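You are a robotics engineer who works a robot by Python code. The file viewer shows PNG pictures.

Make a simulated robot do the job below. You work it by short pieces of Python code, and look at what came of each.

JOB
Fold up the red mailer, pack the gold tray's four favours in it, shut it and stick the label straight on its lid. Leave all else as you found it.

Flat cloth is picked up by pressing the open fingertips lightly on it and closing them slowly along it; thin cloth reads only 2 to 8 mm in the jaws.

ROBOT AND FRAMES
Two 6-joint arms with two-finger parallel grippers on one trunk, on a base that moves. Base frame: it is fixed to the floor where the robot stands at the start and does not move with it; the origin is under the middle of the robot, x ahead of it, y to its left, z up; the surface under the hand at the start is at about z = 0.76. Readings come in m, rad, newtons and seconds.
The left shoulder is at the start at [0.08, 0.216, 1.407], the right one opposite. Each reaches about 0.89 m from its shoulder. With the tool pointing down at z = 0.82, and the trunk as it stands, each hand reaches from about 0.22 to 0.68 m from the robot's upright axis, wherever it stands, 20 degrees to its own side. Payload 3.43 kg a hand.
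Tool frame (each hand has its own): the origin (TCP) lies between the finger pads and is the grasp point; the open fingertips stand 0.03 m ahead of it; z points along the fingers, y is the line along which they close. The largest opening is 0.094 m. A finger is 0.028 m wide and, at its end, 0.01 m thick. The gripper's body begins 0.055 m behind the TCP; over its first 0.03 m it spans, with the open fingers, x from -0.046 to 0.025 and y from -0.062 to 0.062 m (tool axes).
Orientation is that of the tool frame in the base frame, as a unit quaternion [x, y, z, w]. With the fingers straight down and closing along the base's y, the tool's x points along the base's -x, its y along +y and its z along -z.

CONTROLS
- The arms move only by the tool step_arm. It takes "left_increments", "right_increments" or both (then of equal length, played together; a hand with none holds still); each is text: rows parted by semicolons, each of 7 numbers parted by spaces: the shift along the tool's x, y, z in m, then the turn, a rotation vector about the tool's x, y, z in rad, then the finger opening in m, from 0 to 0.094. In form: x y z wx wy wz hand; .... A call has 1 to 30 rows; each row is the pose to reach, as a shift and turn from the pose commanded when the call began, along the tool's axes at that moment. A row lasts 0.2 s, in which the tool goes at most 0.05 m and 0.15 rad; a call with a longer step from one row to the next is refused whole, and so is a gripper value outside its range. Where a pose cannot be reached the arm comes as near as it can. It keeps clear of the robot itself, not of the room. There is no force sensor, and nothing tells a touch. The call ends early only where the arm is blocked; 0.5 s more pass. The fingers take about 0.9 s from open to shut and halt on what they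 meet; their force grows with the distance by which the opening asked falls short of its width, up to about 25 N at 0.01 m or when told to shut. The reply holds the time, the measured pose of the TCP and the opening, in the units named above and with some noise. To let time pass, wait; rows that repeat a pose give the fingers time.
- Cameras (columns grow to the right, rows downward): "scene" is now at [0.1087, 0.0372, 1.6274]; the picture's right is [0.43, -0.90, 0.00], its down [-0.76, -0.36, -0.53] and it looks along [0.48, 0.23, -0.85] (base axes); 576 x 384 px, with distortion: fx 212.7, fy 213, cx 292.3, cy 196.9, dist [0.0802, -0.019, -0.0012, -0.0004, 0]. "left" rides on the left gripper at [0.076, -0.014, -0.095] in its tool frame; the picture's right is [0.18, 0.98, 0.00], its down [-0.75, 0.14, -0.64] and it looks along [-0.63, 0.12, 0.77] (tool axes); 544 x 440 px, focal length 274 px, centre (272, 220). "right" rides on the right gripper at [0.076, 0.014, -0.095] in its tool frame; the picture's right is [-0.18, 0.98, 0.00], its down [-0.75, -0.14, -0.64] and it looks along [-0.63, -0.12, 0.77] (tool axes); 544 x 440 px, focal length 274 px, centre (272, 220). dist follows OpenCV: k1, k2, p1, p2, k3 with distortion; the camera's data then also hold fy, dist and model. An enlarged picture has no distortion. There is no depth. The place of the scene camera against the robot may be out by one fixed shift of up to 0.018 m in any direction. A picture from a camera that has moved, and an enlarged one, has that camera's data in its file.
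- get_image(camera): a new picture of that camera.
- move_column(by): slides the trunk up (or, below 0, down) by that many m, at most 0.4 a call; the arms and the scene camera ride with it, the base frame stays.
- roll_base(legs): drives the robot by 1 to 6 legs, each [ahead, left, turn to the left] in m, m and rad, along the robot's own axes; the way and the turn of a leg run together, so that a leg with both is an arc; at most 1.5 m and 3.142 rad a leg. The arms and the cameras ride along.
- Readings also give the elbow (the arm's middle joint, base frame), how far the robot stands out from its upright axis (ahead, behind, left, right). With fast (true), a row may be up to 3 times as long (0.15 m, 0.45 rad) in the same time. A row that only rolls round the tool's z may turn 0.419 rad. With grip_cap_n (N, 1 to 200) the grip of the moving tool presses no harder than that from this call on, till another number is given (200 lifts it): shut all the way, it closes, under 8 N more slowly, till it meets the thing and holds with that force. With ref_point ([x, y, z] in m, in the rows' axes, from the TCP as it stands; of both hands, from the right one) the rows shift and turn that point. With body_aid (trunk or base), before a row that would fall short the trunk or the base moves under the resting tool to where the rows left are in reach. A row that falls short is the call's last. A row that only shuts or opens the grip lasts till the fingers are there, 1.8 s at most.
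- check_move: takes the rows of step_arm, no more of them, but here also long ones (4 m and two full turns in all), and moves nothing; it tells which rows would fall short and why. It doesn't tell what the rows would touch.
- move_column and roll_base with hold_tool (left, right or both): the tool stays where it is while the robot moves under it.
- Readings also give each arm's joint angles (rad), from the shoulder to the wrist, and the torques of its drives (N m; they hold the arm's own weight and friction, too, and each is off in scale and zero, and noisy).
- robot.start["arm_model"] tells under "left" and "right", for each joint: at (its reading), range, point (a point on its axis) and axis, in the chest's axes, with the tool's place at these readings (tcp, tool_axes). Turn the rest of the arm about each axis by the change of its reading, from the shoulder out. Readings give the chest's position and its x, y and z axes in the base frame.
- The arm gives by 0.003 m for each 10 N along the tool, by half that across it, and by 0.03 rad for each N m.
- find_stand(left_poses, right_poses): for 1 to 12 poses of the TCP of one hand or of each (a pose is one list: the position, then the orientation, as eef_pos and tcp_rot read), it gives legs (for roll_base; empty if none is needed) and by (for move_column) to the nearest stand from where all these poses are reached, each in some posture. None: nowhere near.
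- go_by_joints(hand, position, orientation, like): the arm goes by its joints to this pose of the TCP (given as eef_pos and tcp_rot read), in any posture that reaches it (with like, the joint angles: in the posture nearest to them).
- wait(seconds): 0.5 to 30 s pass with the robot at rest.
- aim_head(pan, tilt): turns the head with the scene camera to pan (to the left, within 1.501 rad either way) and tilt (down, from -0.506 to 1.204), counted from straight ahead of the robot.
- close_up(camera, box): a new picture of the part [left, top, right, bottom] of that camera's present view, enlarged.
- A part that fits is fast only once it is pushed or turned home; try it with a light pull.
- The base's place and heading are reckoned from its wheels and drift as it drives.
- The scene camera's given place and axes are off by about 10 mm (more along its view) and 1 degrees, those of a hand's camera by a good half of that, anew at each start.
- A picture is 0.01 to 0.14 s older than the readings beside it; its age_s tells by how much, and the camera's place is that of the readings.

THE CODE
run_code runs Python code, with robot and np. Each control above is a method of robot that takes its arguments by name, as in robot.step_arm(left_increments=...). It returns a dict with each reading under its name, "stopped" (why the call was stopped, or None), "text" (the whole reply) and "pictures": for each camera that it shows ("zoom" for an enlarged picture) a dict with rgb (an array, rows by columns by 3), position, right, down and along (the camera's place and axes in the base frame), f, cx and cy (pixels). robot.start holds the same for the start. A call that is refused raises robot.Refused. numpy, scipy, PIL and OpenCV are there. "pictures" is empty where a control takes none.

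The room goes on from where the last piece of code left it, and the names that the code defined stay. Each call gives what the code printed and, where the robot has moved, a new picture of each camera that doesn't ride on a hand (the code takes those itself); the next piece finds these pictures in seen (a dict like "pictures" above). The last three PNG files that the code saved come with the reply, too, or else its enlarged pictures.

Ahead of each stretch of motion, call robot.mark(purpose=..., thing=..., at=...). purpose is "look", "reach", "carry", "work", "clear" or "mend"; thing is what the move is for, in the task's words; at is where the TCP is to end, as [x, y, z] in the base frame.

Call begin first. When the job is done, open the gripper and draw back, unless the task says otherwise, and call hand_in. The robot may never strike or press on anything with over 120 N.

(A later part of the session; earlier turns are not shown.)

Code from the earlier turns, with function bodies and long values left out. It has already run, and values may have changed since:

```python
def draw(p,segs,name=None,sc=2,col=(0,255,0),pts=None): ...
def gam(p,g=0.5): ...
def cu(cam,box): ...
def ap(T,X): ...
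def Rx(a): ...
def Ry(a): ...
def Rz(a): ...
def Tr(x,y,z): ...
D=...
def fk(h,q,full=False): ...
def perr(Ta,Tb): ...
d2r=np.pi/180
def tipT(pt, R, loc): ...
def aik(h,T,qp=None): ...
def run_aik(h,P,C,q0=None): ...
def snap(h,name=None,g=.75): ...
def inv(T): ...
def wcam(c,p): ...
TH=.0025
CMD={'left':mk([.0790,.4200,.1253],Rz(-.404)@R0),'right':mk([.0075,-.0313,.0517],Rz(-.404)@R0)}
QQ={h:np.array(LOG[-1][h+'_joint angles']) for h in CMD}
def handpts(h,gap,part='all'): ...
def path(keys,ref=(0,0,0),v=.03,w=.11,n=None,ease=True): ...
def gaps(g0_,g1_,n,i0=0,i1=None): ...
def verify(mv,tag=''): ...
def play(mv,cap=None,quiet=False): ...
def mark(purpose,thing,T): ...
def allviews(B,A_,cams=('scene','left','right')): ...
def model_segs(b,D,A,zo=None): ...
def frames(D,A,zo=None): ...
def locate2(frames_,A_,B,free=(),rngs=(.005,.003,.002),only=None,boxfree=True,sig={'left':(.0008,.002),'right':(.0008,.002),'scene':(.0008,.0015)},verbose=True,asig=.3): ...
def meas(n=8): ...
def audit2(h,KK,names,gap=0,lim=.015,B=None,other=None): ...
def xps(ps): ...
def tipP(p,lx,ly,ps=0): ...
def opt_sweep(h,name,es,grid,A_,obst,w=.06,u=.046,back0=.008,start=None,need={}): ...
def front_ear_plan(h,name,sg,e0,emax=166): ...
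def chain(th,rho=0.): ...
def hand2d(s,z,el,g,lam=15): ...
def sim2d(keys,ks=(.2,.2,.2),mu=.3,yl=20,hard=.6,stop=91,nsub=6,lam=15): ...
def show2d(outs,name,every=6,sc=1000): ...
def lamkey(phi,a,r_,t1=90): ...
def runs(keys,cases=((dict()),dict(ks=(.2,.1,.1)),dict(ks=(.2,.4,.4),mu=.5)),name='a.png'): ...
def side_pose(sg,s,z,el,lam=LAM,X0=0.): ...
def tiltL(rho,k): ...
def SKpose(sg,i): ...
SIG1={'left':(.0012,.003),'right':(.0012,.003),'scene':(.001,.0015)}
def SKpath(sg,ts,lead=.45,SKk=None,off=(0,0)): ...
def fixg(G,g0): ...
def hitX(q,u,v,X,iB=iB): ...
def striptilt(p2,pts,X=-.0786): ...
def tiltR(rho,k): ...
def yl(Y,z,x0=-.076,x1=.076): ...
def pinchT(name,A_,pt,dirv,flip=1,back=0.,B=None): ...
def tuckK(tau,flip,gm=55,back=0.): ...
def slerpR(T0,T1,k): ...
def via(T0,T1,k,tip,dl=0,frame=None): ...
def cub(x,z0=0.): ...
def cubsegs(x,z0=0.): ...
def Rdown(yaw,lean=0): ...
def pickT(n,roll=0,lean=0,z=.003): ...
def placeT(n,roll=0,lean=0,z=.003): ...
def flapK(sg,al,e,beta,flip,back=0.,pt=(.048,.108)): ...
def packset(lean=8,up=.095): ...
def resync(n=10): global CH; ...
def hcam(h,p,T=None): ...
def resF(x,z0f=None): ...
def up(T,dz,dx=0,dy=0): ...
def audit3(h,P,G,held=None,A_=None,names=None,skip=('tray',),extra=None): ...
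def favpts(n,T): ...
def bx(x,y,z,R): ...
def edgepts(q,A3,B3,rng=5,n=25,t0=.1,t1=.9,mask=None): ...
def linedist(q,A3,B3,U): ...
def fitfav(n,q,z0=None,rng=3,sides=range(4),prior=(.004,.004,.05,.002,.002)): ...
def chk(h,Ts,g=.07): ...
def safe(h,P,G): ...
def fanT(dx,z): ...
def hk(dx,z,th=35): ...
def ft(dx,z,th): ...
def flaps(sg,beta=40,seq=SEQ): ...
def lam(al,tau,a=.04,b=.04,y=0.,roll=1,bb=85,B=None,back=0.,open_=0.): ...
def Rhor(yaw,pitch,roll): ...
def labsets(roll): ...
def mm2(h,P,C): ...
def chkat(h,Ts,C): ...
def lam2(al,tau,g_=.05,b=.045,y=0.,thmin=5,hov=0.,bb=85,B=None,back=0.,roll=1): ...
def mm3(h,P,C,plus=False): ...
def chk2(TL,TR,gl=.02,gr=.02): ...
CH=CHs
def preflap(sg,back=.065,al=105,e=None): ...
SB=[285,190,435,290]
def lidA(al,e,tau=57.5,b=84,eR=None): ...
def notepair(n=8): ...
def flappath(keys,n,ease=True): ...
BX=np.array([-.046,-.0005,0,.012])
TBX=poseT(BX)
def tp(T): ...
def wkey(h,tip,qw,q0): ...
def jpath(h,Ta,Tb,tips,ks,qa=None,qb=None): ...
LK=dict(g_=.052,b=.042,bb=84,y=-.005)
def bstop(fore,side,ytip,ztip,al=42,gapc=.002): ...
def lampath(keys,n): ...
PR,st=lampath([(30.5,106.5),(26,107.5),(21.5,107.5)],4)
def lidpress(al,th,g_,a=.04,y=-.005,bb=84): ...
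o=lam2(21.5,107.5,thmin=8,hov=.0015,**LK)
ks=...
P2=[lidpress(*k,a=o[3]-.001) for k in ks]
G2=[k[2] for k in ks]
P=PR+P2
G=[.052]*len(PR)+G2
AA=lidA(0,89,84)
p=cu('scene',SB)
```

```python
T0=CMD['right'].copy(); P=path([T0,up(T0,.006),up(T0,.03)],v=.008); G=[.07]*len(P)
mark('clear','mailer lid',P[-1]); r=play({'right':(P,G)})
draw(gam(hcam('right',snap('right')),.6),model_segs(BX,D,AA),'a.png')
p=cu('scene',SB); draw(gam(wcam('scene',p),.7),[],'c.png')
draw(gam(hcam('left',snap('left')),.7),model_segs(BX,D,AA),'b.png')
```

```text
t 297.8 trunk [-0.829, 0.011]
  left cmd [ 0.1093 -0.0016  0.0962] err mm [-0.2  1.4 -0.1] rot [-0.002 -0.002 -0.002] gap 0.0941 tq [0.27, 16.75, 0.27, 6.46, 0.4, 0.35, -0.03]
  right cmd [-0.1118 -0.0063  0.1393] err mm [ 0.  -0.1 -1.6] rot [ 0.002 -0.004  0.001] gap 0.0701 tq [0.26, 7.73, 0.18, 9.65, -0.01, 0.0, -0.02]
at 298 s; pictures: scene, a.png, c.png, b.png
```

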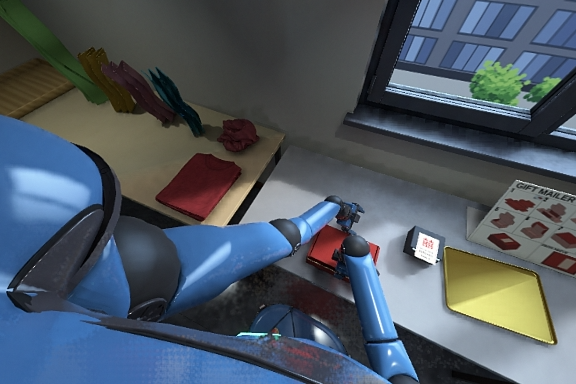

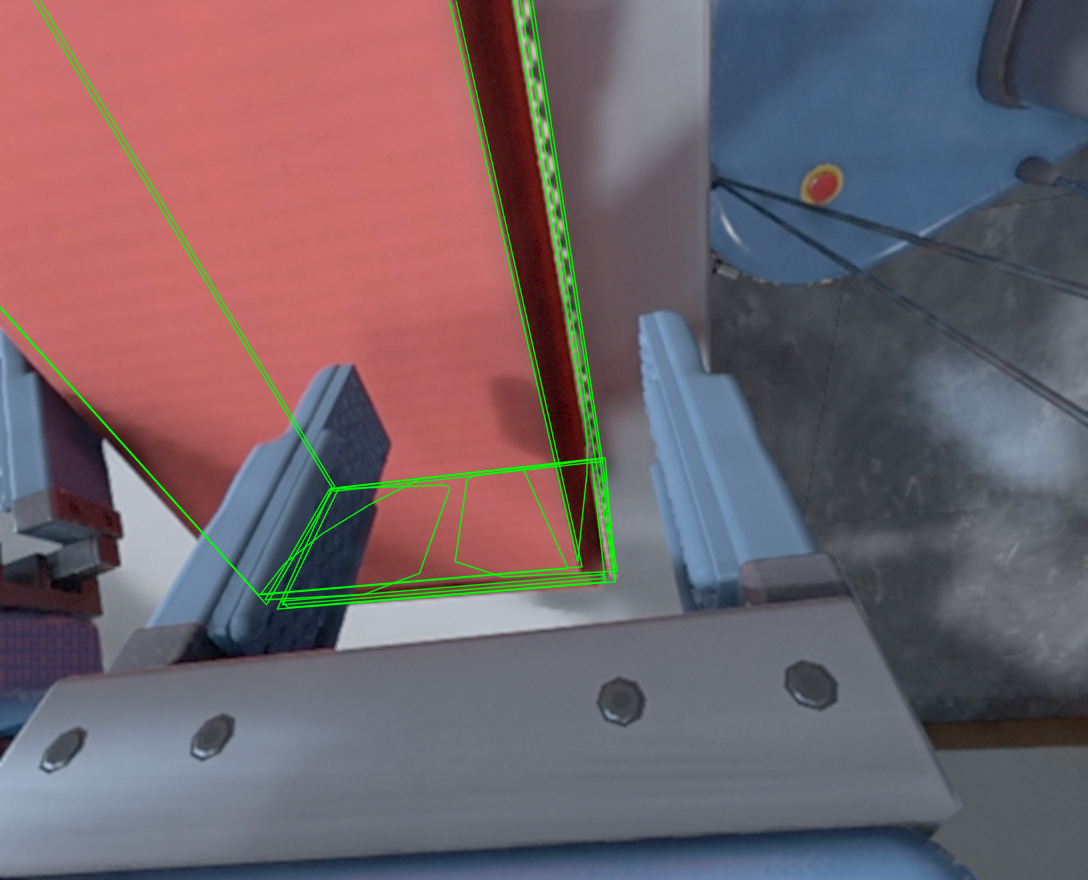

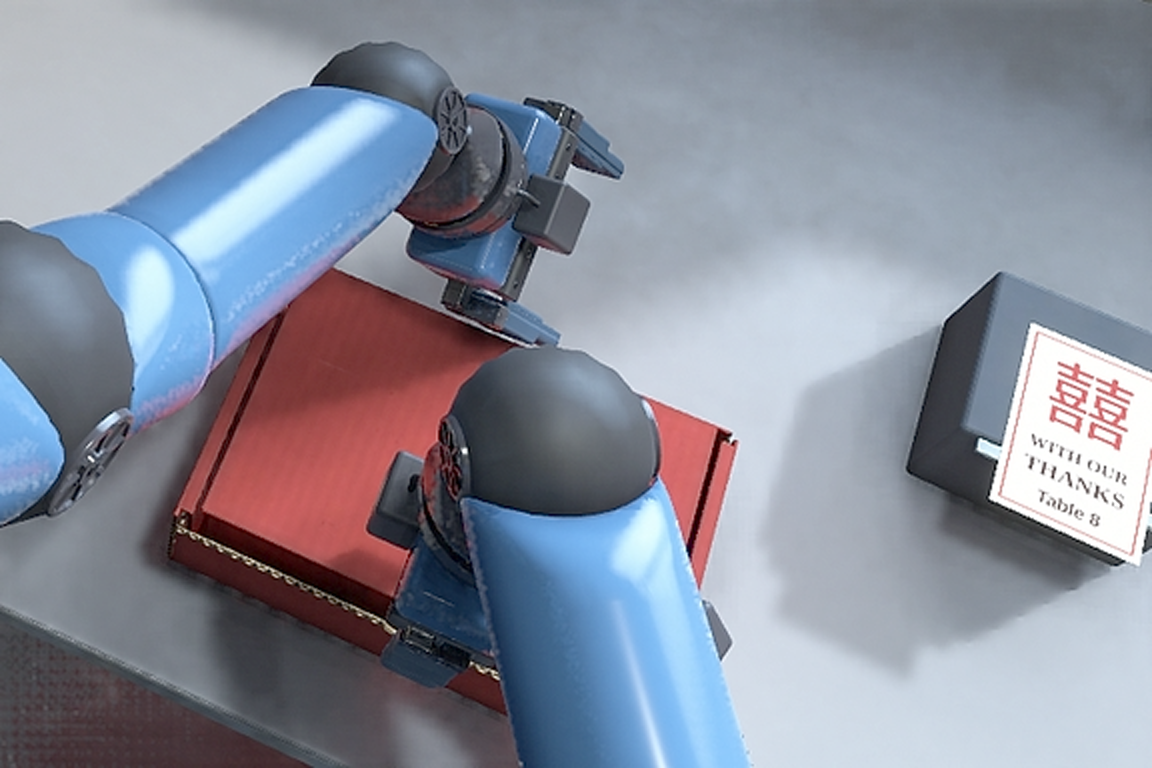

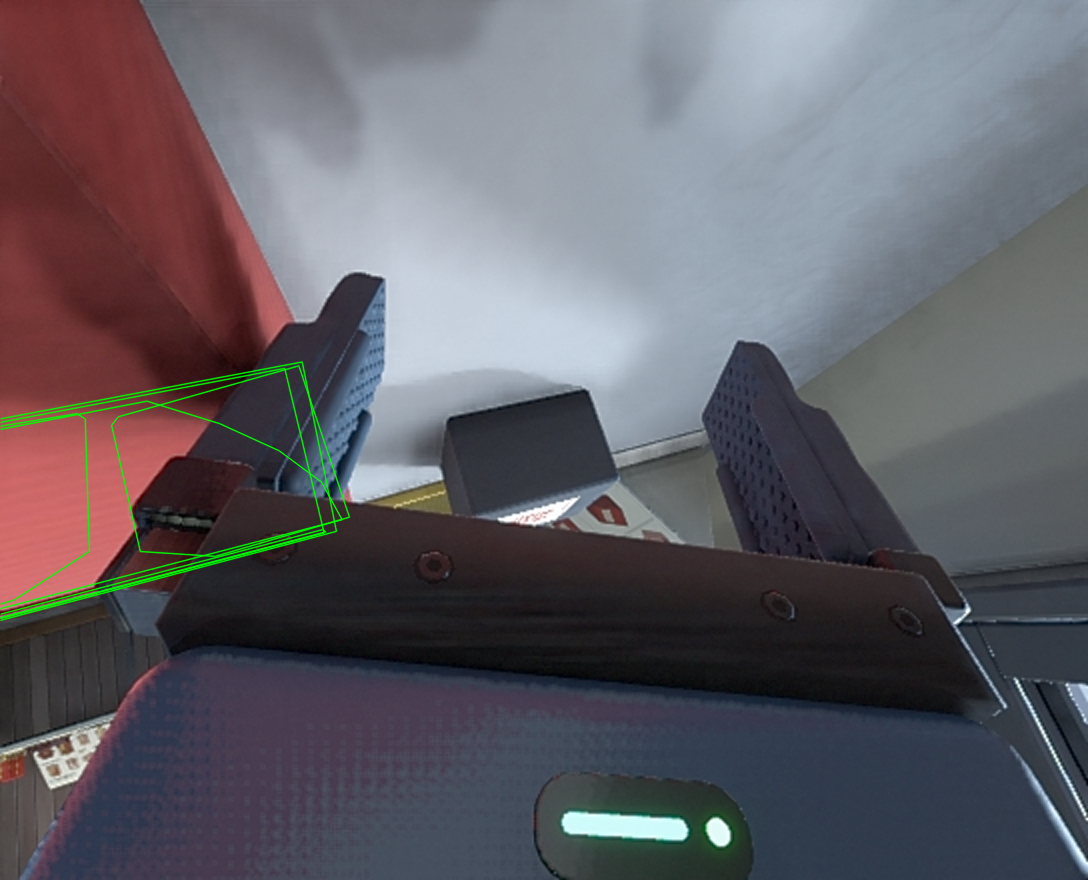

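```python
def frontstop(x,z,th,g_=.07,y=.002):
    t=th*d2r; v=np.array([np.cos(t),0,np.sin(t)]); zz=np.array([np.sin(t),0,-np.cos(t)]); yy=-v; R=np.stack([np.cross(yy,zz),yy,zz],1)
    return TBX@tipT(np.array([x,y,z])+v*g_/2,R,[0,0,.03])
T0=CMD['right'].copy(); PR=path([T0,frontstop(-.099,.08,17),frontstop(-.093,.065,25),frontstop(-.0852,.063,25)],ref=(0,.035,.03),v=.014,w=.1); n=len(PR)
TL0=CMD['left'].copy(); TL1=Tr(*(TBX[:3,0]*-.0105))@TL0; PLf=[TL0]*(n-1)+path([TL0,TL1],v=.003); PR=PR+[PR[-1]]*(len(PLf)-n)
mv={'left':(PLf,[.094]*len(PLf)),'right':(PR,[.07]*len(PR))}; verify(mv); print(chk2(PLf,PR,.094,.07))
audit2('right',[(T,AA) for T in PR[:n]],['F','LID'],.07,lim=.02)
```

```text
left rows 12 step [0.002 0.   ] margin 0.53 j2 row0 dq 0.02 zmin 0.0436
 right rows 12 step [0.0077 0.0918] margin 0.50 j4 row0 dq 0.1 zmin 0.0588
 arm-arm 0.052 row 0
every row is in reach
0 m0.50 [-0.065 -0.003  0.105] body {} fing {} z0.101 
1 m0.57 [-0.065 -0.     0.101] body {} fing {} z0.094 
2 m0.65 [-0.065  0.001  0.095] body {} fing {'F': 0.017} z0.085 
3 m0.73 [-0.066  0.002  0.09 ] body {} fing {'F': 0.015} z0.076 
4 m0.83 [-0.064  0.002  0.084] body {} fing {'F': 0.013, 'LID': 0.018} z0.067 
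5 m0.88 [-0.061  0.002  0.08 ] body {} fing {'F': 0.009, 'LID': 0.015} z0.061 
6 m0.89 [-0.053  0.002  0.078] body {} fing {'F': 0.002, 'LID': 0.013} z0.059
at 298 s; pictures: scene
```

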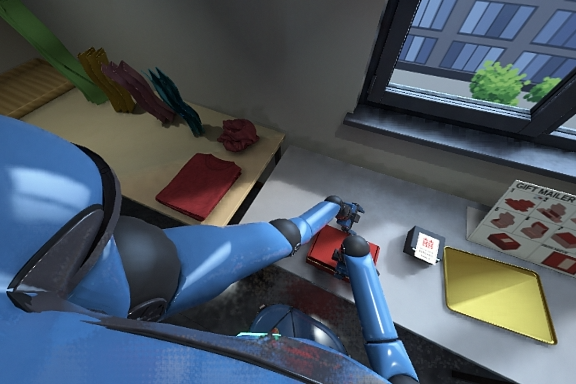

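```python
mark('work','mailer walls, pressing them square',PR[-1]); r=play(mv)
MS=meas(10); print({h:perr(CMD[h],MS[h]).round(4) for h in CMD})
A2=lidA(0,89,89,89.5); A2['F']=90*d2r
draw(gam(hcam('right',snap('right')),.6),model_segs(BX,D,A2),'a.png')
p=cu('scene',SB); draw(gam(wcam('scene',p),.7),[],'c.png')
```

```text
t 300.6 trunk [-0.829, 0.011]
  left cmd [ 0.0988 -0.0018  0.0962] err mm [0.7 0.9 0.6] rot [-0.005 -0.006 -0.001] gap 0.0931 tq [-1.32, 12.89, 0.2, 5.42, 0.62, -0.61, 0.06]
  right cmd [-0.1122  0.0007  0.105 ] err mm [ 0.5 -1.7 -1.8] rot [-0.001  0.003 -0.003] gap 0.0709 tq [0.1, 7.2, 0.05, 11.89, -1.0, 0.63, 0.0]
{'left': array([ 0.0041,  0.0025,  0.0014, -0.002 , -0.004 , -0.0027]), 'right': array([-0.0002, -0.0002, -0.0012,  0.0003,  0.005 , -0.0004])}
at 301 s; pictures: scene, a.png, c.png
```

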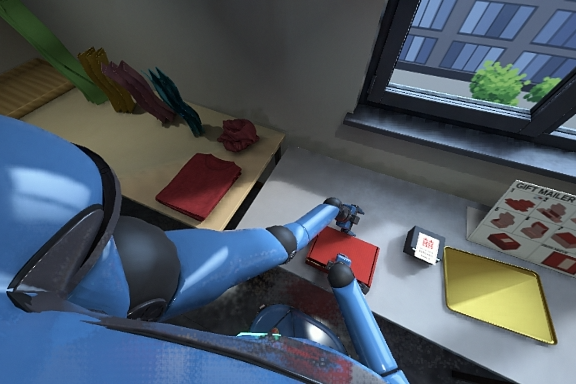

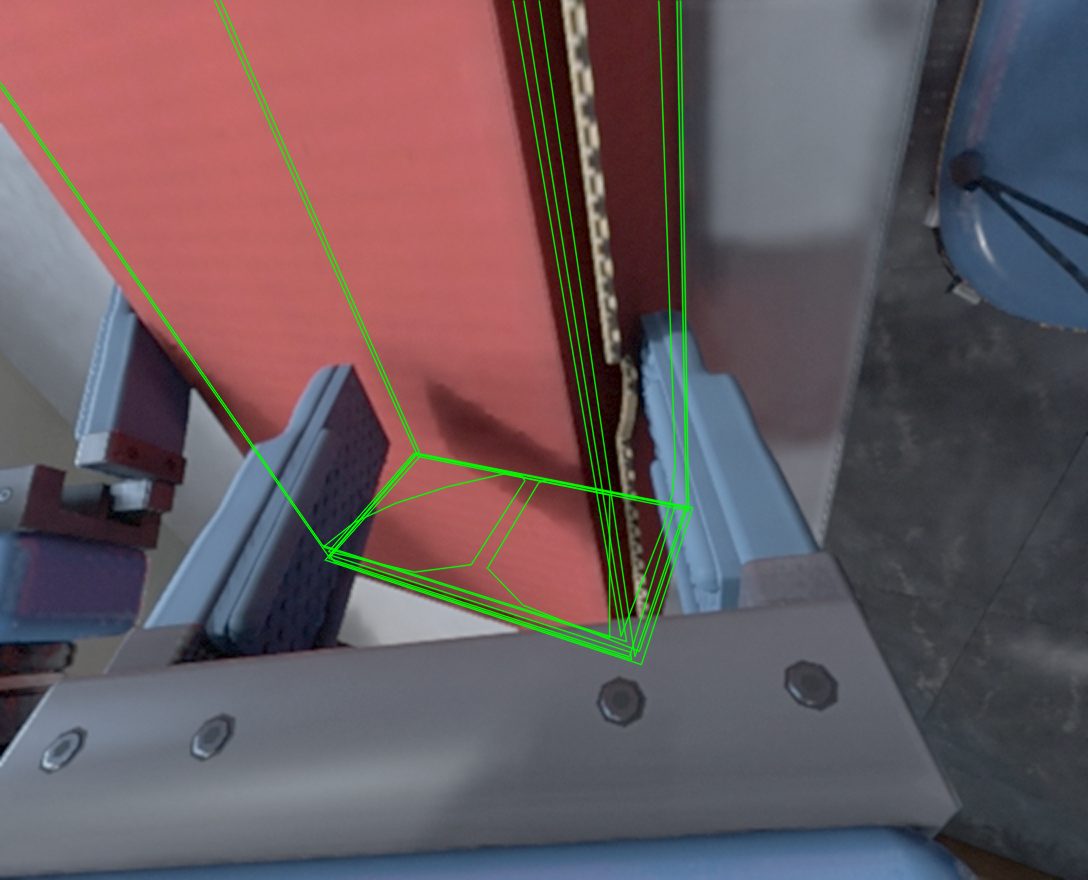

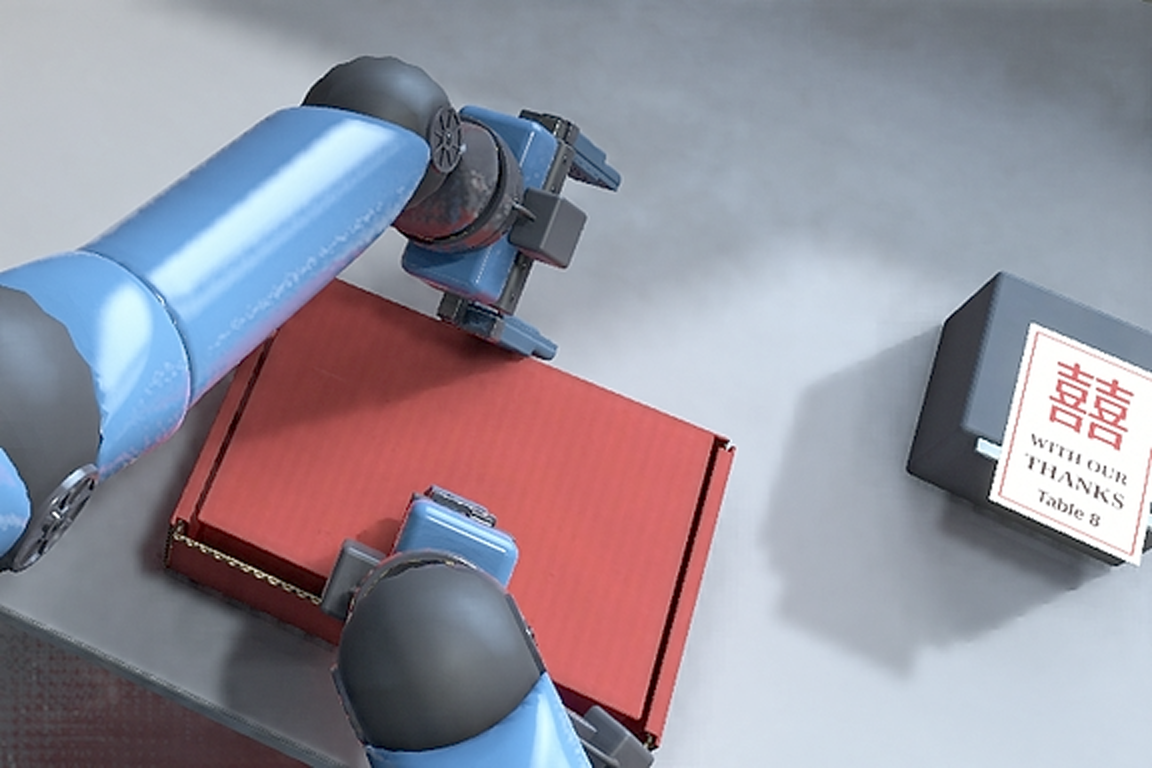

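```python
TL2=Tr(*(TBX[:3,0]*-.006))@TL1; PLf=path([TL1,TL2],v=.0025)
r=play({'left':(PLf,[.094]*len(PLf))})
MS=meas(10); print({h:perr(CMD[h],MS[h]).round(4) for h in CMD})
draw(gam(hcam('right',snap('right')),.6),model_segs(BX,D,A2),'a.png')
p=cu('scene',SB); draw(gam(wcam('scene',p),.7),[],'c.png')
```

```text
t 301.6 trunk [-0.829, 0.011]
  left cmd [ 0.0928 -0.0018  0.0962] err mm [1.8 1.2 1.2] rot [-0.002 -0.002 -0.002] gap 0.093 tq [-1.43, 11.38, 0.01, 4.88, 0.43, -0.61, -0.04]
  right cmd [-0.1122  0.0007  0.105 ] err mm [ 0.7 -1.7 -1.7] rot [-0.001  0.003 -0.003] gap 0.0709 tq [-0.01, 7.09, -0.1, 11.51, -1.05, 0.63, 0.02]
{'left': array([ 0.0034,  0.0023,  0.001 , -0.0027, -0.0003, -0.0029]), 'right': array([-0.    , -0.0001, -0.0011,  0.0004,  0.005 , -0.0003])}
at 302 s; pictures: scene, a.png, c.png
```

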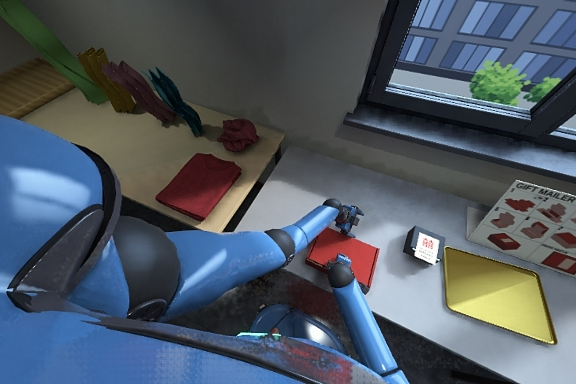

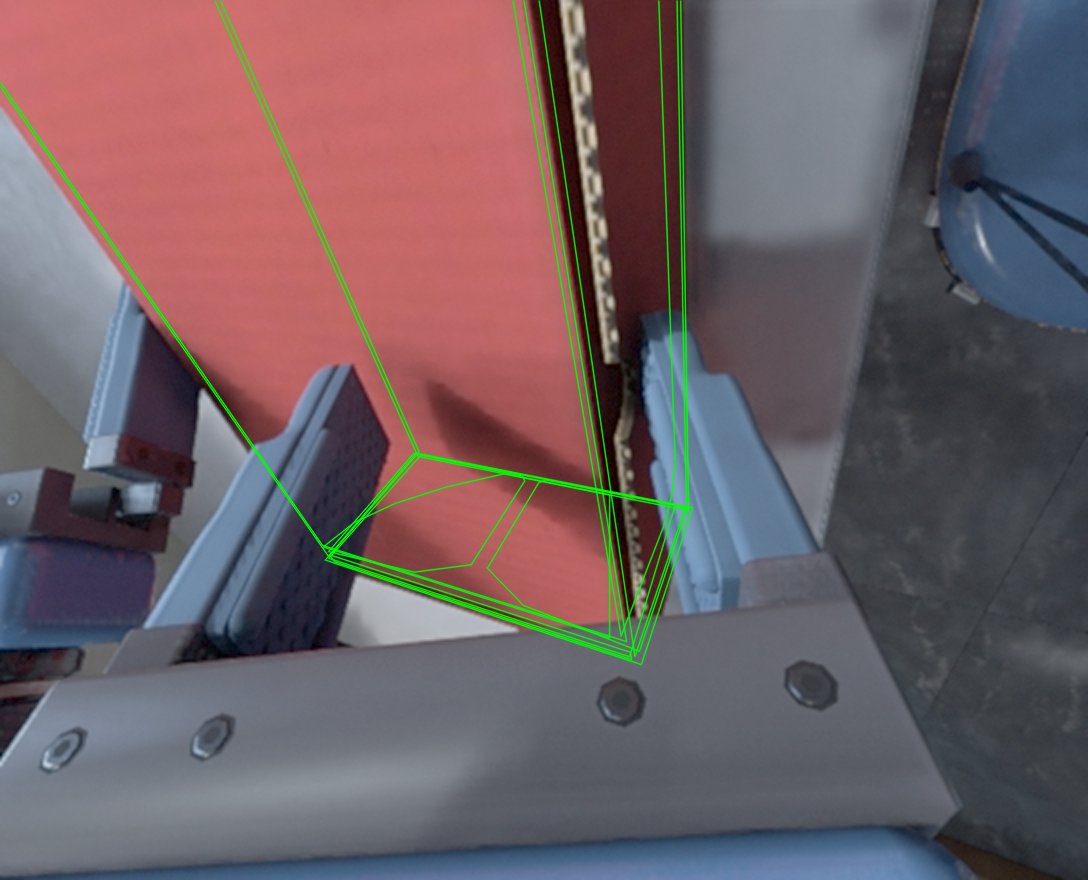

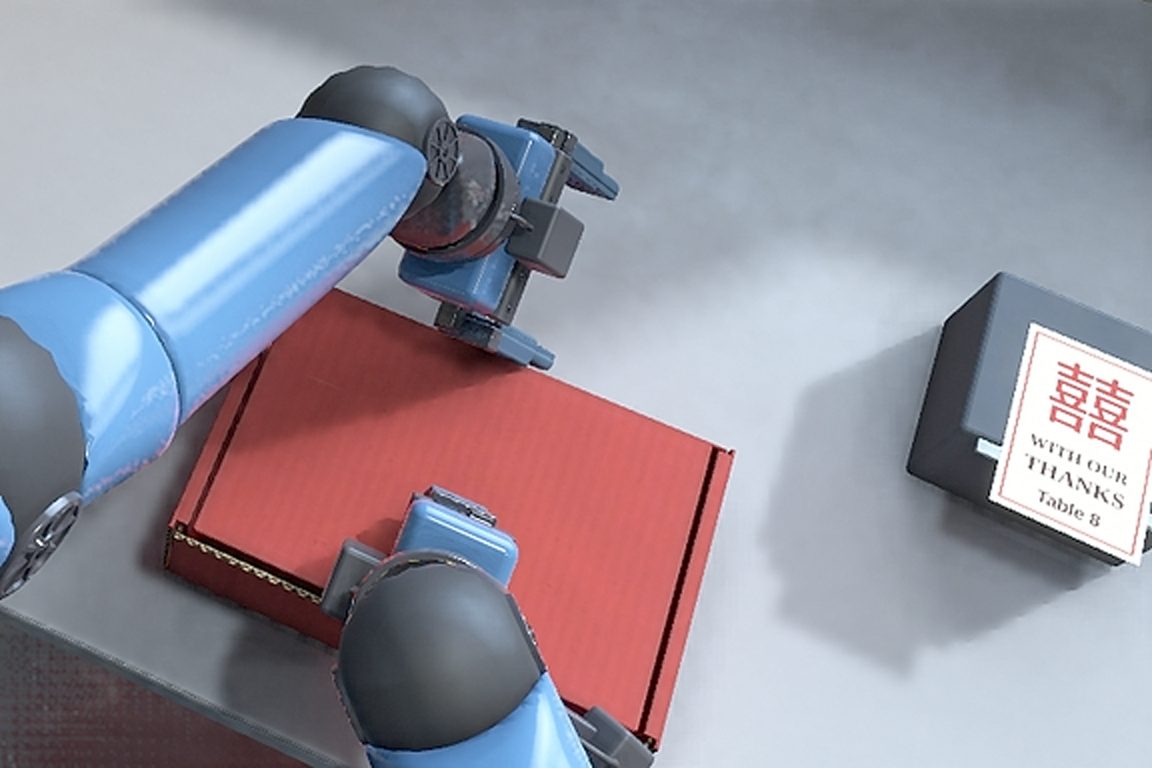

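```python
z=cu('scene',[395,220,455,260]); qs=wcam('scene',z); draw(gam(qs,.9),[],'a.png')
def labsets(roll): return [tipT([.091,-.2945,.0715],Rhor(-.04,0,roll),[0,0,.03]),tipT([.04,-.2945,.0715],Rhor(-.04,0,roll),[0,0,.03]),tipT([.07,-.2945,.13],Rhor(-.04,8,roll),[0,0,.03]),bx(-.045,-.019,.097,Rhor(0,8,roll)),bx(-.085,-.019,.10,Rhor(0,8,roll)),bx(-.045,-.019,.13,Rhor(0,8,roll))]
def mm4(h,P,C,plus=False):
    o=9
    for T in P:
        q,m=aik(h,inv(C)@T,np.array([0,0,0,1,0,1.,0]) if plus else None); o=min(o,m.min(),(.98+q[0])*2)
    return o
LP=[bx(.035,-.019,.083,Rx(-20*d2r)@Rdown(0,10)),bx(-.045,-.019,.083,Rx(-20*d2r)@Rdown(0,10)),bx(.03,.1,.14,Rx(-20*d2r)@Rdown(0,10))]
out=[]
for x in(-.53,-.56,-.59,-.62,-.65):
  for y in(-.04,0,.04,.08,.12):
    for hd in(-.1,0,.1,.2,.3):
      for z_ in(.53,.57,.61,.65,.69):
        C=Tr(x,y,z_)@Rz(hd); m=[mm4('right',labsets(1),C,True),mm4('left',LP,C)]; out.append([min(m),x,y,hd,z_]+m)
out=np.array(sorted(out,reverse=True)); print(out[:12].round(2)); print(out[np.abs(out[:,3])<.01][:5].round(2))
```

```text
[[ 0.5  -0.65  0.04  0.2   0.61  0.51  0.5 ]
 [ 0.5  -0.65 -0.04  0.3   0.61  0.69  0.5 ]
 [ 0.49 -0.62  0.04  0.3   0.61  0.7   0.49]
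 [ 0.48 -0.59  0.04  0.2   0.65  0.48  0.5 ]
 [ 0.48 -0.62 -0.04  0.3   0.65  0.48  0.54]
 [ 0.48 -0.62  0.08  0.2   0.61  0.63  0.48]
 [ 0.47 -0.65  0.    0.2   0.61  0.61  0.47]
 [ 0.46 -0.62  0.    0.3   0.65  0.47  0.46]
 [ 0.45 -0.62  0.    0.3   0.61  0.68  0.45]
 [ 0.45 -0.65  0.04  0.3   0.57  0.69  0.45]
 [ 0.44 -0.65 -0.04  0.2   0.61  0.54  0.44]
 [ 0.44 -0.62  0.04  0.2   0.61  0.74  0.44]]
[[ 0.39 -0.59  0.12  0.    0.61  0.44  0.39]
 [ 0.36 -0.56  0.12  0.    0.61  0.63  0.36]
 [ 0.36 -0.62  0.04  0.    0.61  0.45  0.36]
 [ 0.35 -0.59  0.08  0.    0.61  0.61  0.35]
 [ 0.35 -0.53  0.12  0.    0.65  0.35  0.45]]
at 302 s; pictures: a.png
```

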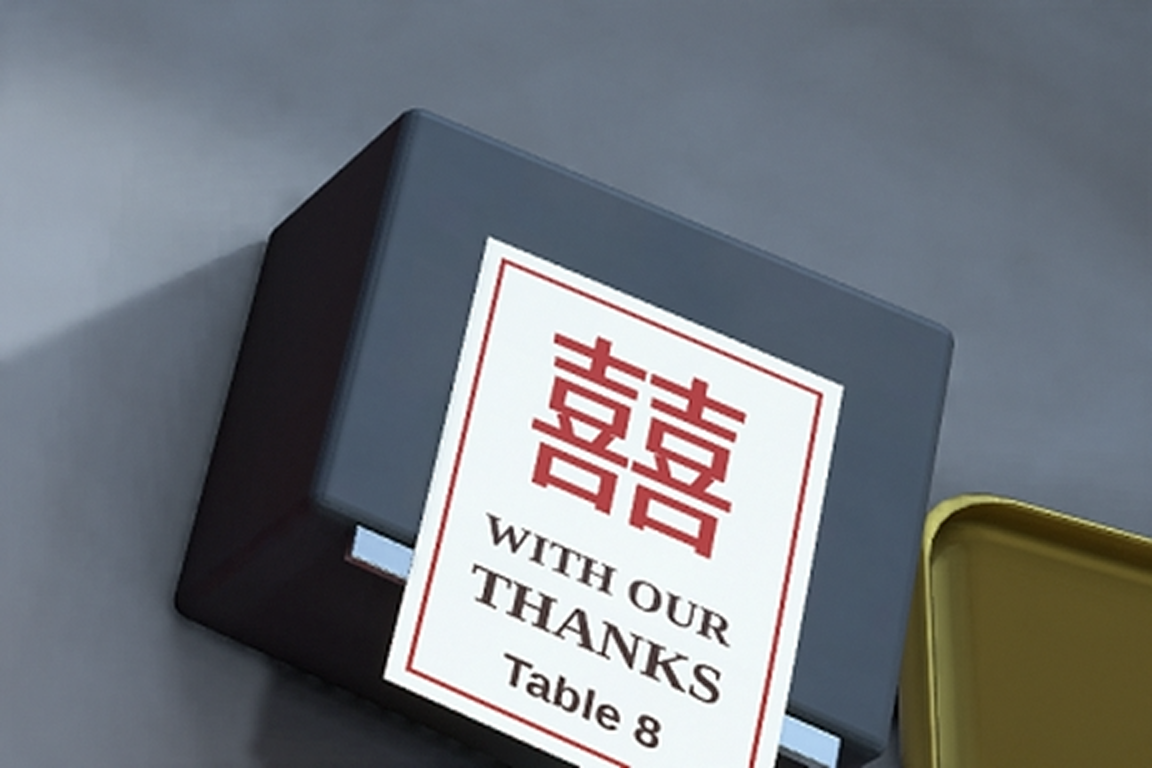

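```python
C2=Tr(-.585,.075,.62)@Rz(np.arctan2(CH[1,0],CH[0,0])); MV=C2@inv(CH); print(MV[:3,3])
RL=Ry(-10*d2r)@Rx(-20*d2r)@Rdown(-90*d2r,0)
WL=bx(.025,.095,.135,RL); LP=[bx(.035,-.019,.081,RL),bx(-.045,-.019,.079,RL),WL]
print('label',[aik('right',inv(C2)@T,np.array([0,0,0,1,0,1.,0]))[0].round(2) for T in labsets(1)],mm4('right',labsets(1),C2,True),'left',mm4('left',LP,C2))
TL3=Tr(*(TBX[:3,0]*-.003))@TL2; Pp=path([TL2,TL3],v=.0025)
WL0=inv(MV)@WL; print(tp(WL0),tp(TL3))
PLf=path([TL3,up(TL3,.004,.012),up(TL3,.06,.012,.005),WL0],ref=(0,0,.03),v=.028); nl=len(PLf); GL=gaps(.094,.003,nl,3,nl-1)
T0=CMD['right'].copy(); TRr=bx(-.095,-.12,.175,Rz(.25)@Ry(-42*d2r)@Rdown(75*d2r,0))
PR=path([T0,up(T0,.004,-.009),up(T0,.05,-.02,-.02),TRr],ref=(0,0,.03),v=.022,n=nl); GR=gaps(.07,.03,nl,4,nl-1)
mv={'left':(PLf,GL),'right':(PR,GR)}; verify(mv); print(chk2(PLf,PR,.05,.05)); audit3('left',PLf,GL,A_=A2); audit3('right',PR,GR,A_=A2)
# joint-linear swing to the raised pre-pinch pose
PP0=inv(MV)@tipT([.0,-.2945,.078],Rhor(-.04,3,1),[0,0,.03]); qa=run_aik('right',PR,CH,QQ['right'])[0][-1]; qb=aik('right',inv(CH)@PP0,np.array([0,0,0,1,0,1.,-1.5]))[0]; print(qa.round(2),qb.round(2))
for k in np.linspace(0,1,7):
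    T=CH@fk('right',qa+(qb-qa)*k); print(tp(T).round(3),T[:3,2].round(2),ap(T,handpts('right',.03))[:,2].min().round(3))
```

```text
[-0.0859  0.0542 -0.1149]
label [array([ 0.38,  0.35,  0.  ,  0.58, -0.53,  0.72, -1.16]), array([ 0.43,  0.15,  0.  ,  0.88, -0.68,  0.66, -1.  ]), array([ 0.4 ,  0.09,  0.  ,  1.28, -1.43,  0.36, -0.2 ]), array([-0.58, -0.3 ,  0.  ,  1.56, -1.81, -0.57,  0.37]), array([-0.69, -0.39,  0.  ,  1.63, -1.76, -0.69,  0.35]), array([-0.58, -0.34,  0.  ,  1.7 , -1.65, -0.56,  0.18])] 0.5441140077061096 left 0.37573872140658415
[0.1103 0.0398 0.2499] [ 0.146  -0.018   0.0723]
 left rows 10 step [0.0249 0.0606] margin 0.38 j4 row9 dq 0.15 zmin 0.0493
 right rows 10 step [0.0215 0.0702] margin 0.47 j2 row8 dq 0.19 zmin 0.0653
 arm-arm 0.085 row 0
every row is in reach
{('fing', 'B'): (0.006, 0), ('fing', 'LID'): (0.006, 0)}
{('fing', 'F'): (0.014, 0), ('fing', 'LID'): (0.019, 0), ('fing', 'TK'): (0.019, 0)}
[-0.25 -0.62  0.    2.09  0.01 -0.74 -1.33] [ 0.49 -0.01  0.    1.14 -0.92  0.58 -0.77]
[-0.095 -0.12   0.175] [ 0.65  0.17 -0.74] 0.156
[-0.031 -0.167  0.17 ] [ 0.78  0.03 -0.62] 0.149
[ 0.02  -0.214  0.174] [ 0.88 -0.08 -0.48] 0.15
[ 0.061 -0.256  0.181] [ 0.93 -0.15 -0.33] 0.157
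[ 0.092 -0.293  0.188] [ 0.97 -0.16 -0.21] 0.159
[ 0.115 -0.323  0.193] [ 0.99 -0.12 -0.11] 0.155
[ 0.128 -0.35   0.193] [ 1.   -0.04 -0.05] 0.15
at 302 s; pictures: scene
```

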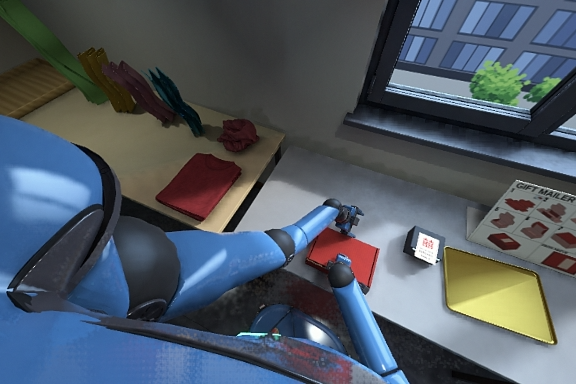

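```python
def carryset(roll):
    K=[tipT([.091,-.2945,.0715],Rhor(-.04,0,roll),[0,0,.03]),tipT([.07,-.2945,.105],Rhor(-.04,0,roll),[0,0,.03]),tipT([-.03,-.22,.12],Rhor(-.02,0,roll),[0,0,.03]),bx(-.05,-.1,.12,Rhor(0,0,roll)),bx(-.045,-.019,.115,Rhor(0,3,roll)),bx(-.045,-.019,.097,Rhor(0,8,roll)),bx(-.085,-.019,.102,Rhor(0,8,roll))]
    return [K[0]]+path(K,ref=(0,0,.03),v=.03)
CS=carryset(1); out=[]
for x in(-.54,-.57,-.6):
  for y in(.02,.06,.1):
    for hd in(0,.1,.2):
      for z_ in(.62,.65,.68,.71):
        C=Tr(x,y,z_)@Rz(hd); Q,M=run_aik('right',CS,C,np.array([0,0,0,1,0,1.,-1.5]))
        m=[M.min(),(.98+Q[:,0].min())*2,Q[:,5].min(),mm4('left',LP,C)]; out.append([min(m),x,y,hd,z_]+m+[np.abs(np.diff(Q,axis=0)).max()])
out=np.array(sorted(out,reverse=True)); print(out[:10].round(2)); print(out[np.abs(out[:,3])<.01][:5].round(2))
```

```text
[[ 0.4  -0.54  0.1   0.1   0.65  0.4   0.49  0.55  0.47  0.45]
 [ 0.37 -0.54  0.1   0.    0.65  0.37  0.43  0.52  0.45  0.38]
 [ 0.37 -0.57  0.1   0.2   0.65  0.37  0.96  0.53  0.39  0.49]
 [ 0.34 -0.6   0.1   0.2   0.62  0.34  1.24  0.4   0.46  0.51]
 [ 0.33 -0.57  0.06  0.2   0.65  0.33  0.52  0.53  0.49  0.36]
 [ 0.33 -0.57  0.1   0.2   0.62  0.33  0.96  0.44  0.39  0.55]
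 [ 0.32 -0.54  0.1   0.2   0.65  0.41  0.53  0.57  0.32  0.56]
 [ 0.32 -0.57  0.06  0.1   0.65  0.32  0.43  0.5   0.46  0.31]
 [ 0.31 -0.54  0.1   0.2   0.62  0.31  0.53  0.48  0.32  0.62]
 [ 0.3  -0.6   0.1   0.1   0.62  0.3   1.06  0.39  0.45  0.43]]
[[ 0.37 -0.54  0.1   0.    0.65  0.37  0.43  0.52  0.45  0.38]
 [ 0.27 -0.57  0.1   0.    0.62  0.27  0.7   0.39  0.38  0.4 ]
 [ 0.27 -0.54  0.1   0.    0.62  0.27  0.43  0.43  0.36  0.45]
 [ 0.18 -0.57  0.06  0.    0.62  0.18  0.35  0.38  0.35  0.34]
 [ 0.18 -0.6   0.06  0.    0.62  0.18  0.56  0.36  0.38  0.3 ]]
at 302 s; pictures: none, as the robot has not moved
```

```python
C2=Tr(-.549,.10,.645)@Rz(np.arctan2(CH[1,0],CH[0,0])); MV=C2@inv(CH); print(MV[:3,3])
Q,M=run_aik('right',CS,C2,np.array([0,0,0,1,0,1.,-1.5])); print(M.min(),Q[:,0].min(),Q[:,5].min(),mm4('left',LP,C2))
WL0=inv(MV)@WL; print(tp(WL0))
PLf=path([TL3,up(TL3,.004,.012),up(TL3,.06,.012,.005),WL0],ref=(0,0,.03),v=.028); nl=len(PLf); GL=gaps(.094,.003,nl,3,nl-1)
PR=path([T0,up(T0,.004,-.009),up(T0,.05,-.02,-.02),TRr],ref=(0,0,.03),v=.022,n=nl); GR=gaps(.07,.03,nl,4,nl-1)
mv={'left':(PLf,GL),'right':(PR,GR)}; verify(mv); t=chk2(PLf,PR,.05,.05); print(t); audit3('left',PLf,GL,A_=A2)
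if 'every row' in t:
    r=play({'left':(Pp,[.094]*len(Pp))}); draw(gam(cu('scene',SB),.7),[],'a.png')
    mark('clear','mailer',TRr); r=play(mv); notepair()
    p=cu('scene',SB); draw(gam(wcam('scene',p),.7),[],'b.png'); draw(gam(hcam('right',snap('right')),.7),[],'c.png')
```

```text
[-0.0499  0.0792 -0.0899]
0.36597398378578605 -0.7193802384545256 0.4923627593506881 0.43765039479225387
[0.074  0.0152 0.2249]
 left rows 10 step [0.0239 0.0617] margin 0.44 j4 row9 dq 0.15 zmin 0.0489
 right rows 10 step [0.0215 0.0702] margin 0.47 j2 row8 dq 0.19 zmin 0.0653
 arm-arm 0.085 row 0
every row is in reach
{('fing', 'B'): (0.006, 0), ('fing', 'LID'): (0.006, 0)}
t 302.5 trunk [-0.829, 0.011]
  left cmd [ 0.0898 -0.0019  0.0962] err mm [1.1 1.3 1.7] rot [-0.002 -0.006 -0.   ] gap 0.0929 tq [-1.65, 10.75, -0.01, 4.52, 0.48, -0.63, 0.08]
  right cmd [-0.1122  0.0007  0.105 ] err mm [ 0.5 -1.7 -1.7] rot [ 0.001  0.004 -0.002] gap 0.0708 tq [0.61, 7.32, 0.29, 11.42, -1.2, 0.84, 0.0]
t 305.1 trunk [-0.829, 0.011]
  left cmd [0.0228 0.0258 0.2527] err mm [-2.4  0.2  1.1] rot [-0.001 -0.004 -0.   ] gap 0.0029 tq [0.25, 13.05, 0.59, 7.56, 0.41, 0.28, -0.06]
  right cmd [-0.1589 -0.1268  0.1973] err mm [ 1.5  1.6 -1.3] rot [-0.003 -0.004  0.001] gap 0.0298 tq [-0.47, -1.24, 0.04, 10.98, -0.1, 0.45, 0.02]
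left offs [-0.0005  0.0025  0.0002  0.0006 -0.0013 -0.0013]
right offs [ 0.0007  0.0016 -0.0007 -0.0036 -0.0014  0.0011]
at 305 s; pictures: scene, a.png, b.png, c.png
```

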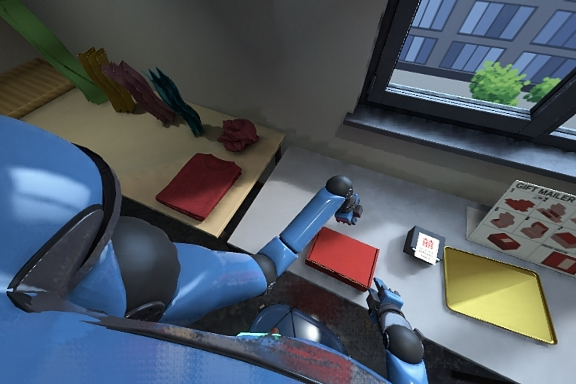

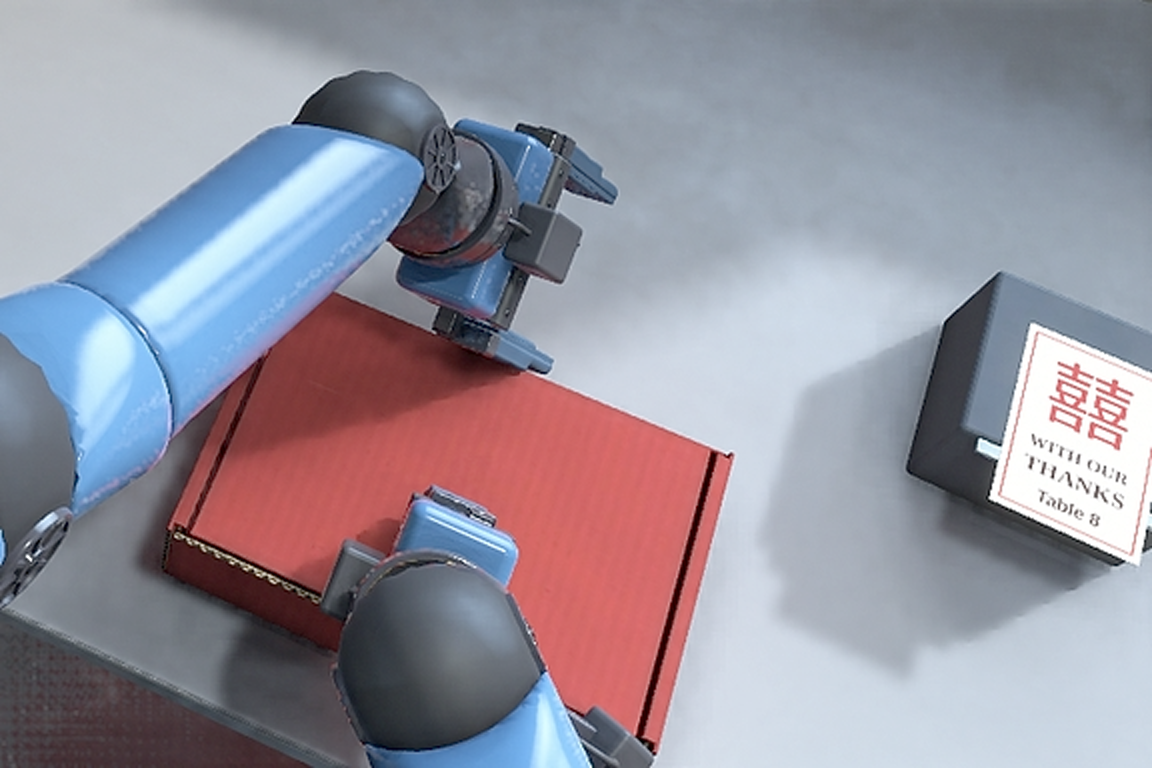

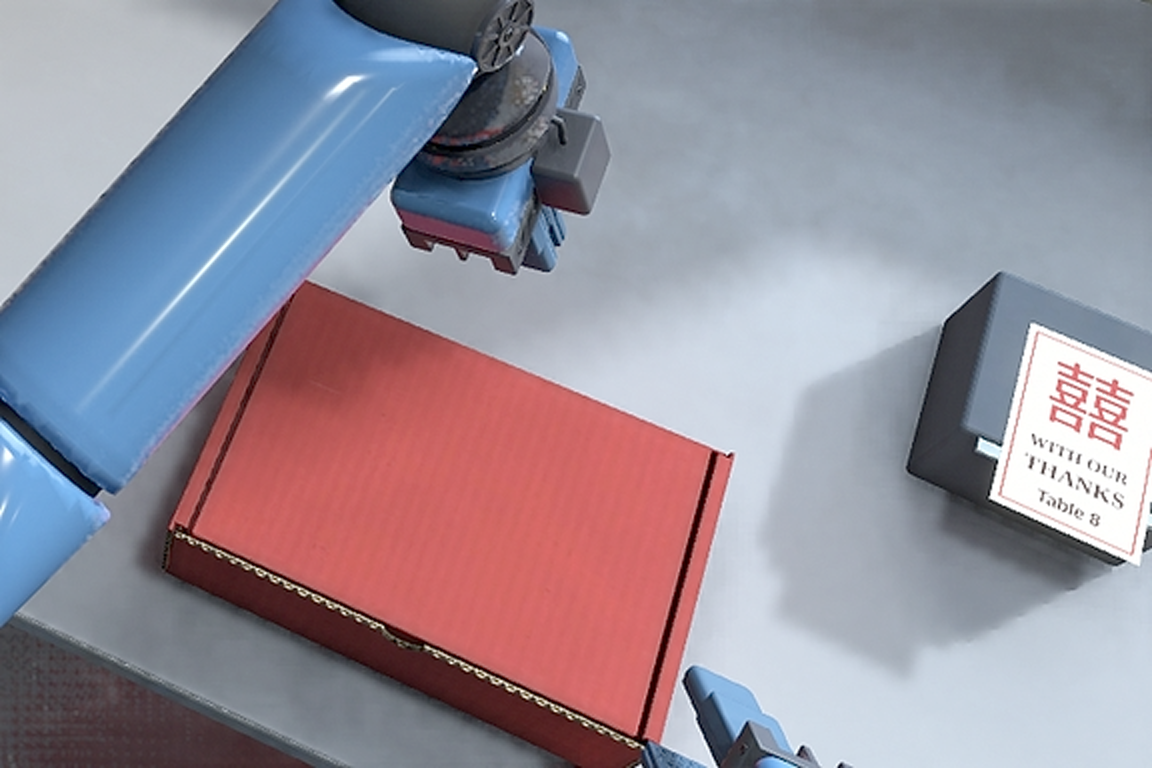

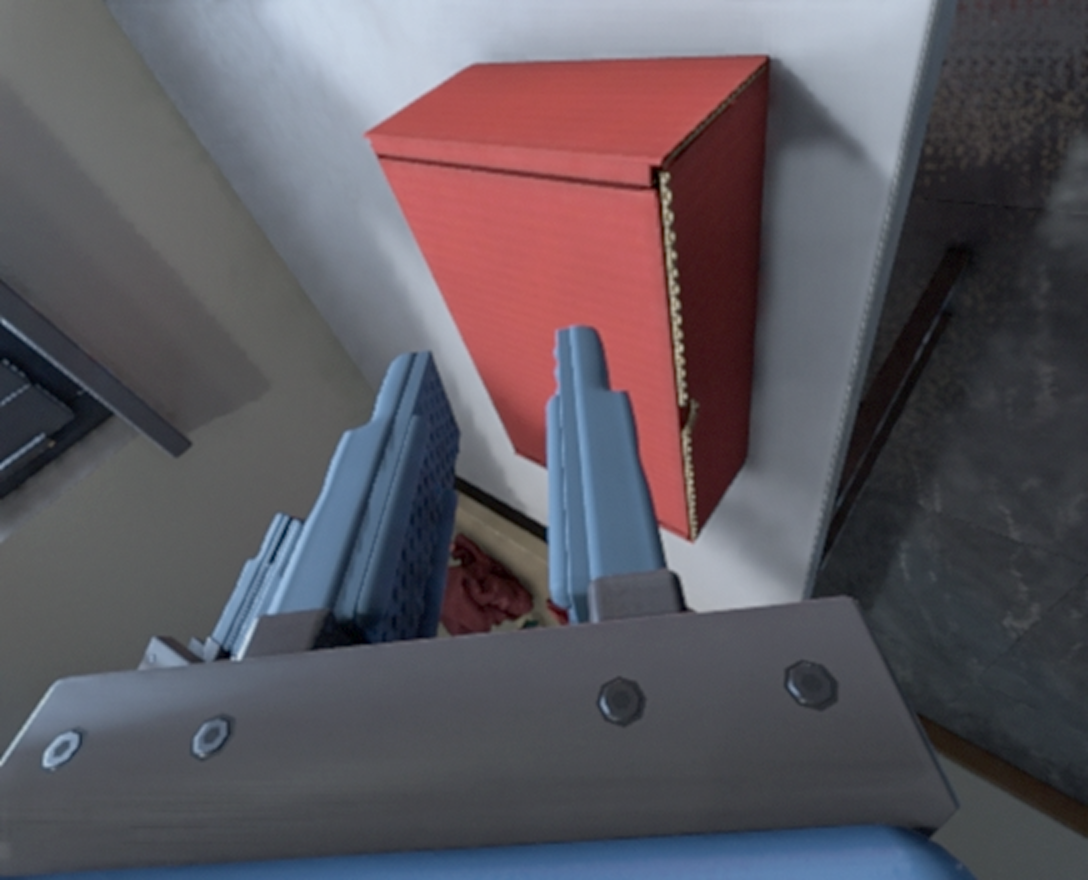

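```python
z=cu('scene',[516,232,576,272+0]); draw(gam(z,.7),[],'a.png')
z1=cu('scene',[466,175,576,248]); draw(gam(z1,.7),[],'b.png')
AA=lidA(0,89,89,89.8); AA['F']=90*d2r
V=allviews(BX,AA); L=locate2(V,AA,BX+np.array([-.004,0,0,0]),free=(),rngs=(.005,.003,.002),sig=SIG1,only=('OL','OR','F','B','base','SL','SR'))
for i in range(3): locate2(V[i:i+1],AA,L['B'],free=(),rngs=(.003,.002),sig=SIG1,only=('OL','OR','F','B','base','SL','SR'))
p=cu('scene',SB); draw(L['scene'](p),model_segs(L['B'],D,AA),'c.png')
```

```text
n [57, 41, 72] med 0.34 B [-0.0489 -0.      0.      0.0093]  noise 0.0045
n [45] med 0.26 B [-0.0504 -0.0002  0.      0.0118]  noise 0.0001
n [46] med 0.63 B [-0.0484  0.0051  0.      0.0154]  noise 0.0008
n [70] med 0.25 B [-0.0482 -0.0009  0.      0.0125]  noise 0.0002
at 305 s; pictures: a.png, b.png, c.png
```

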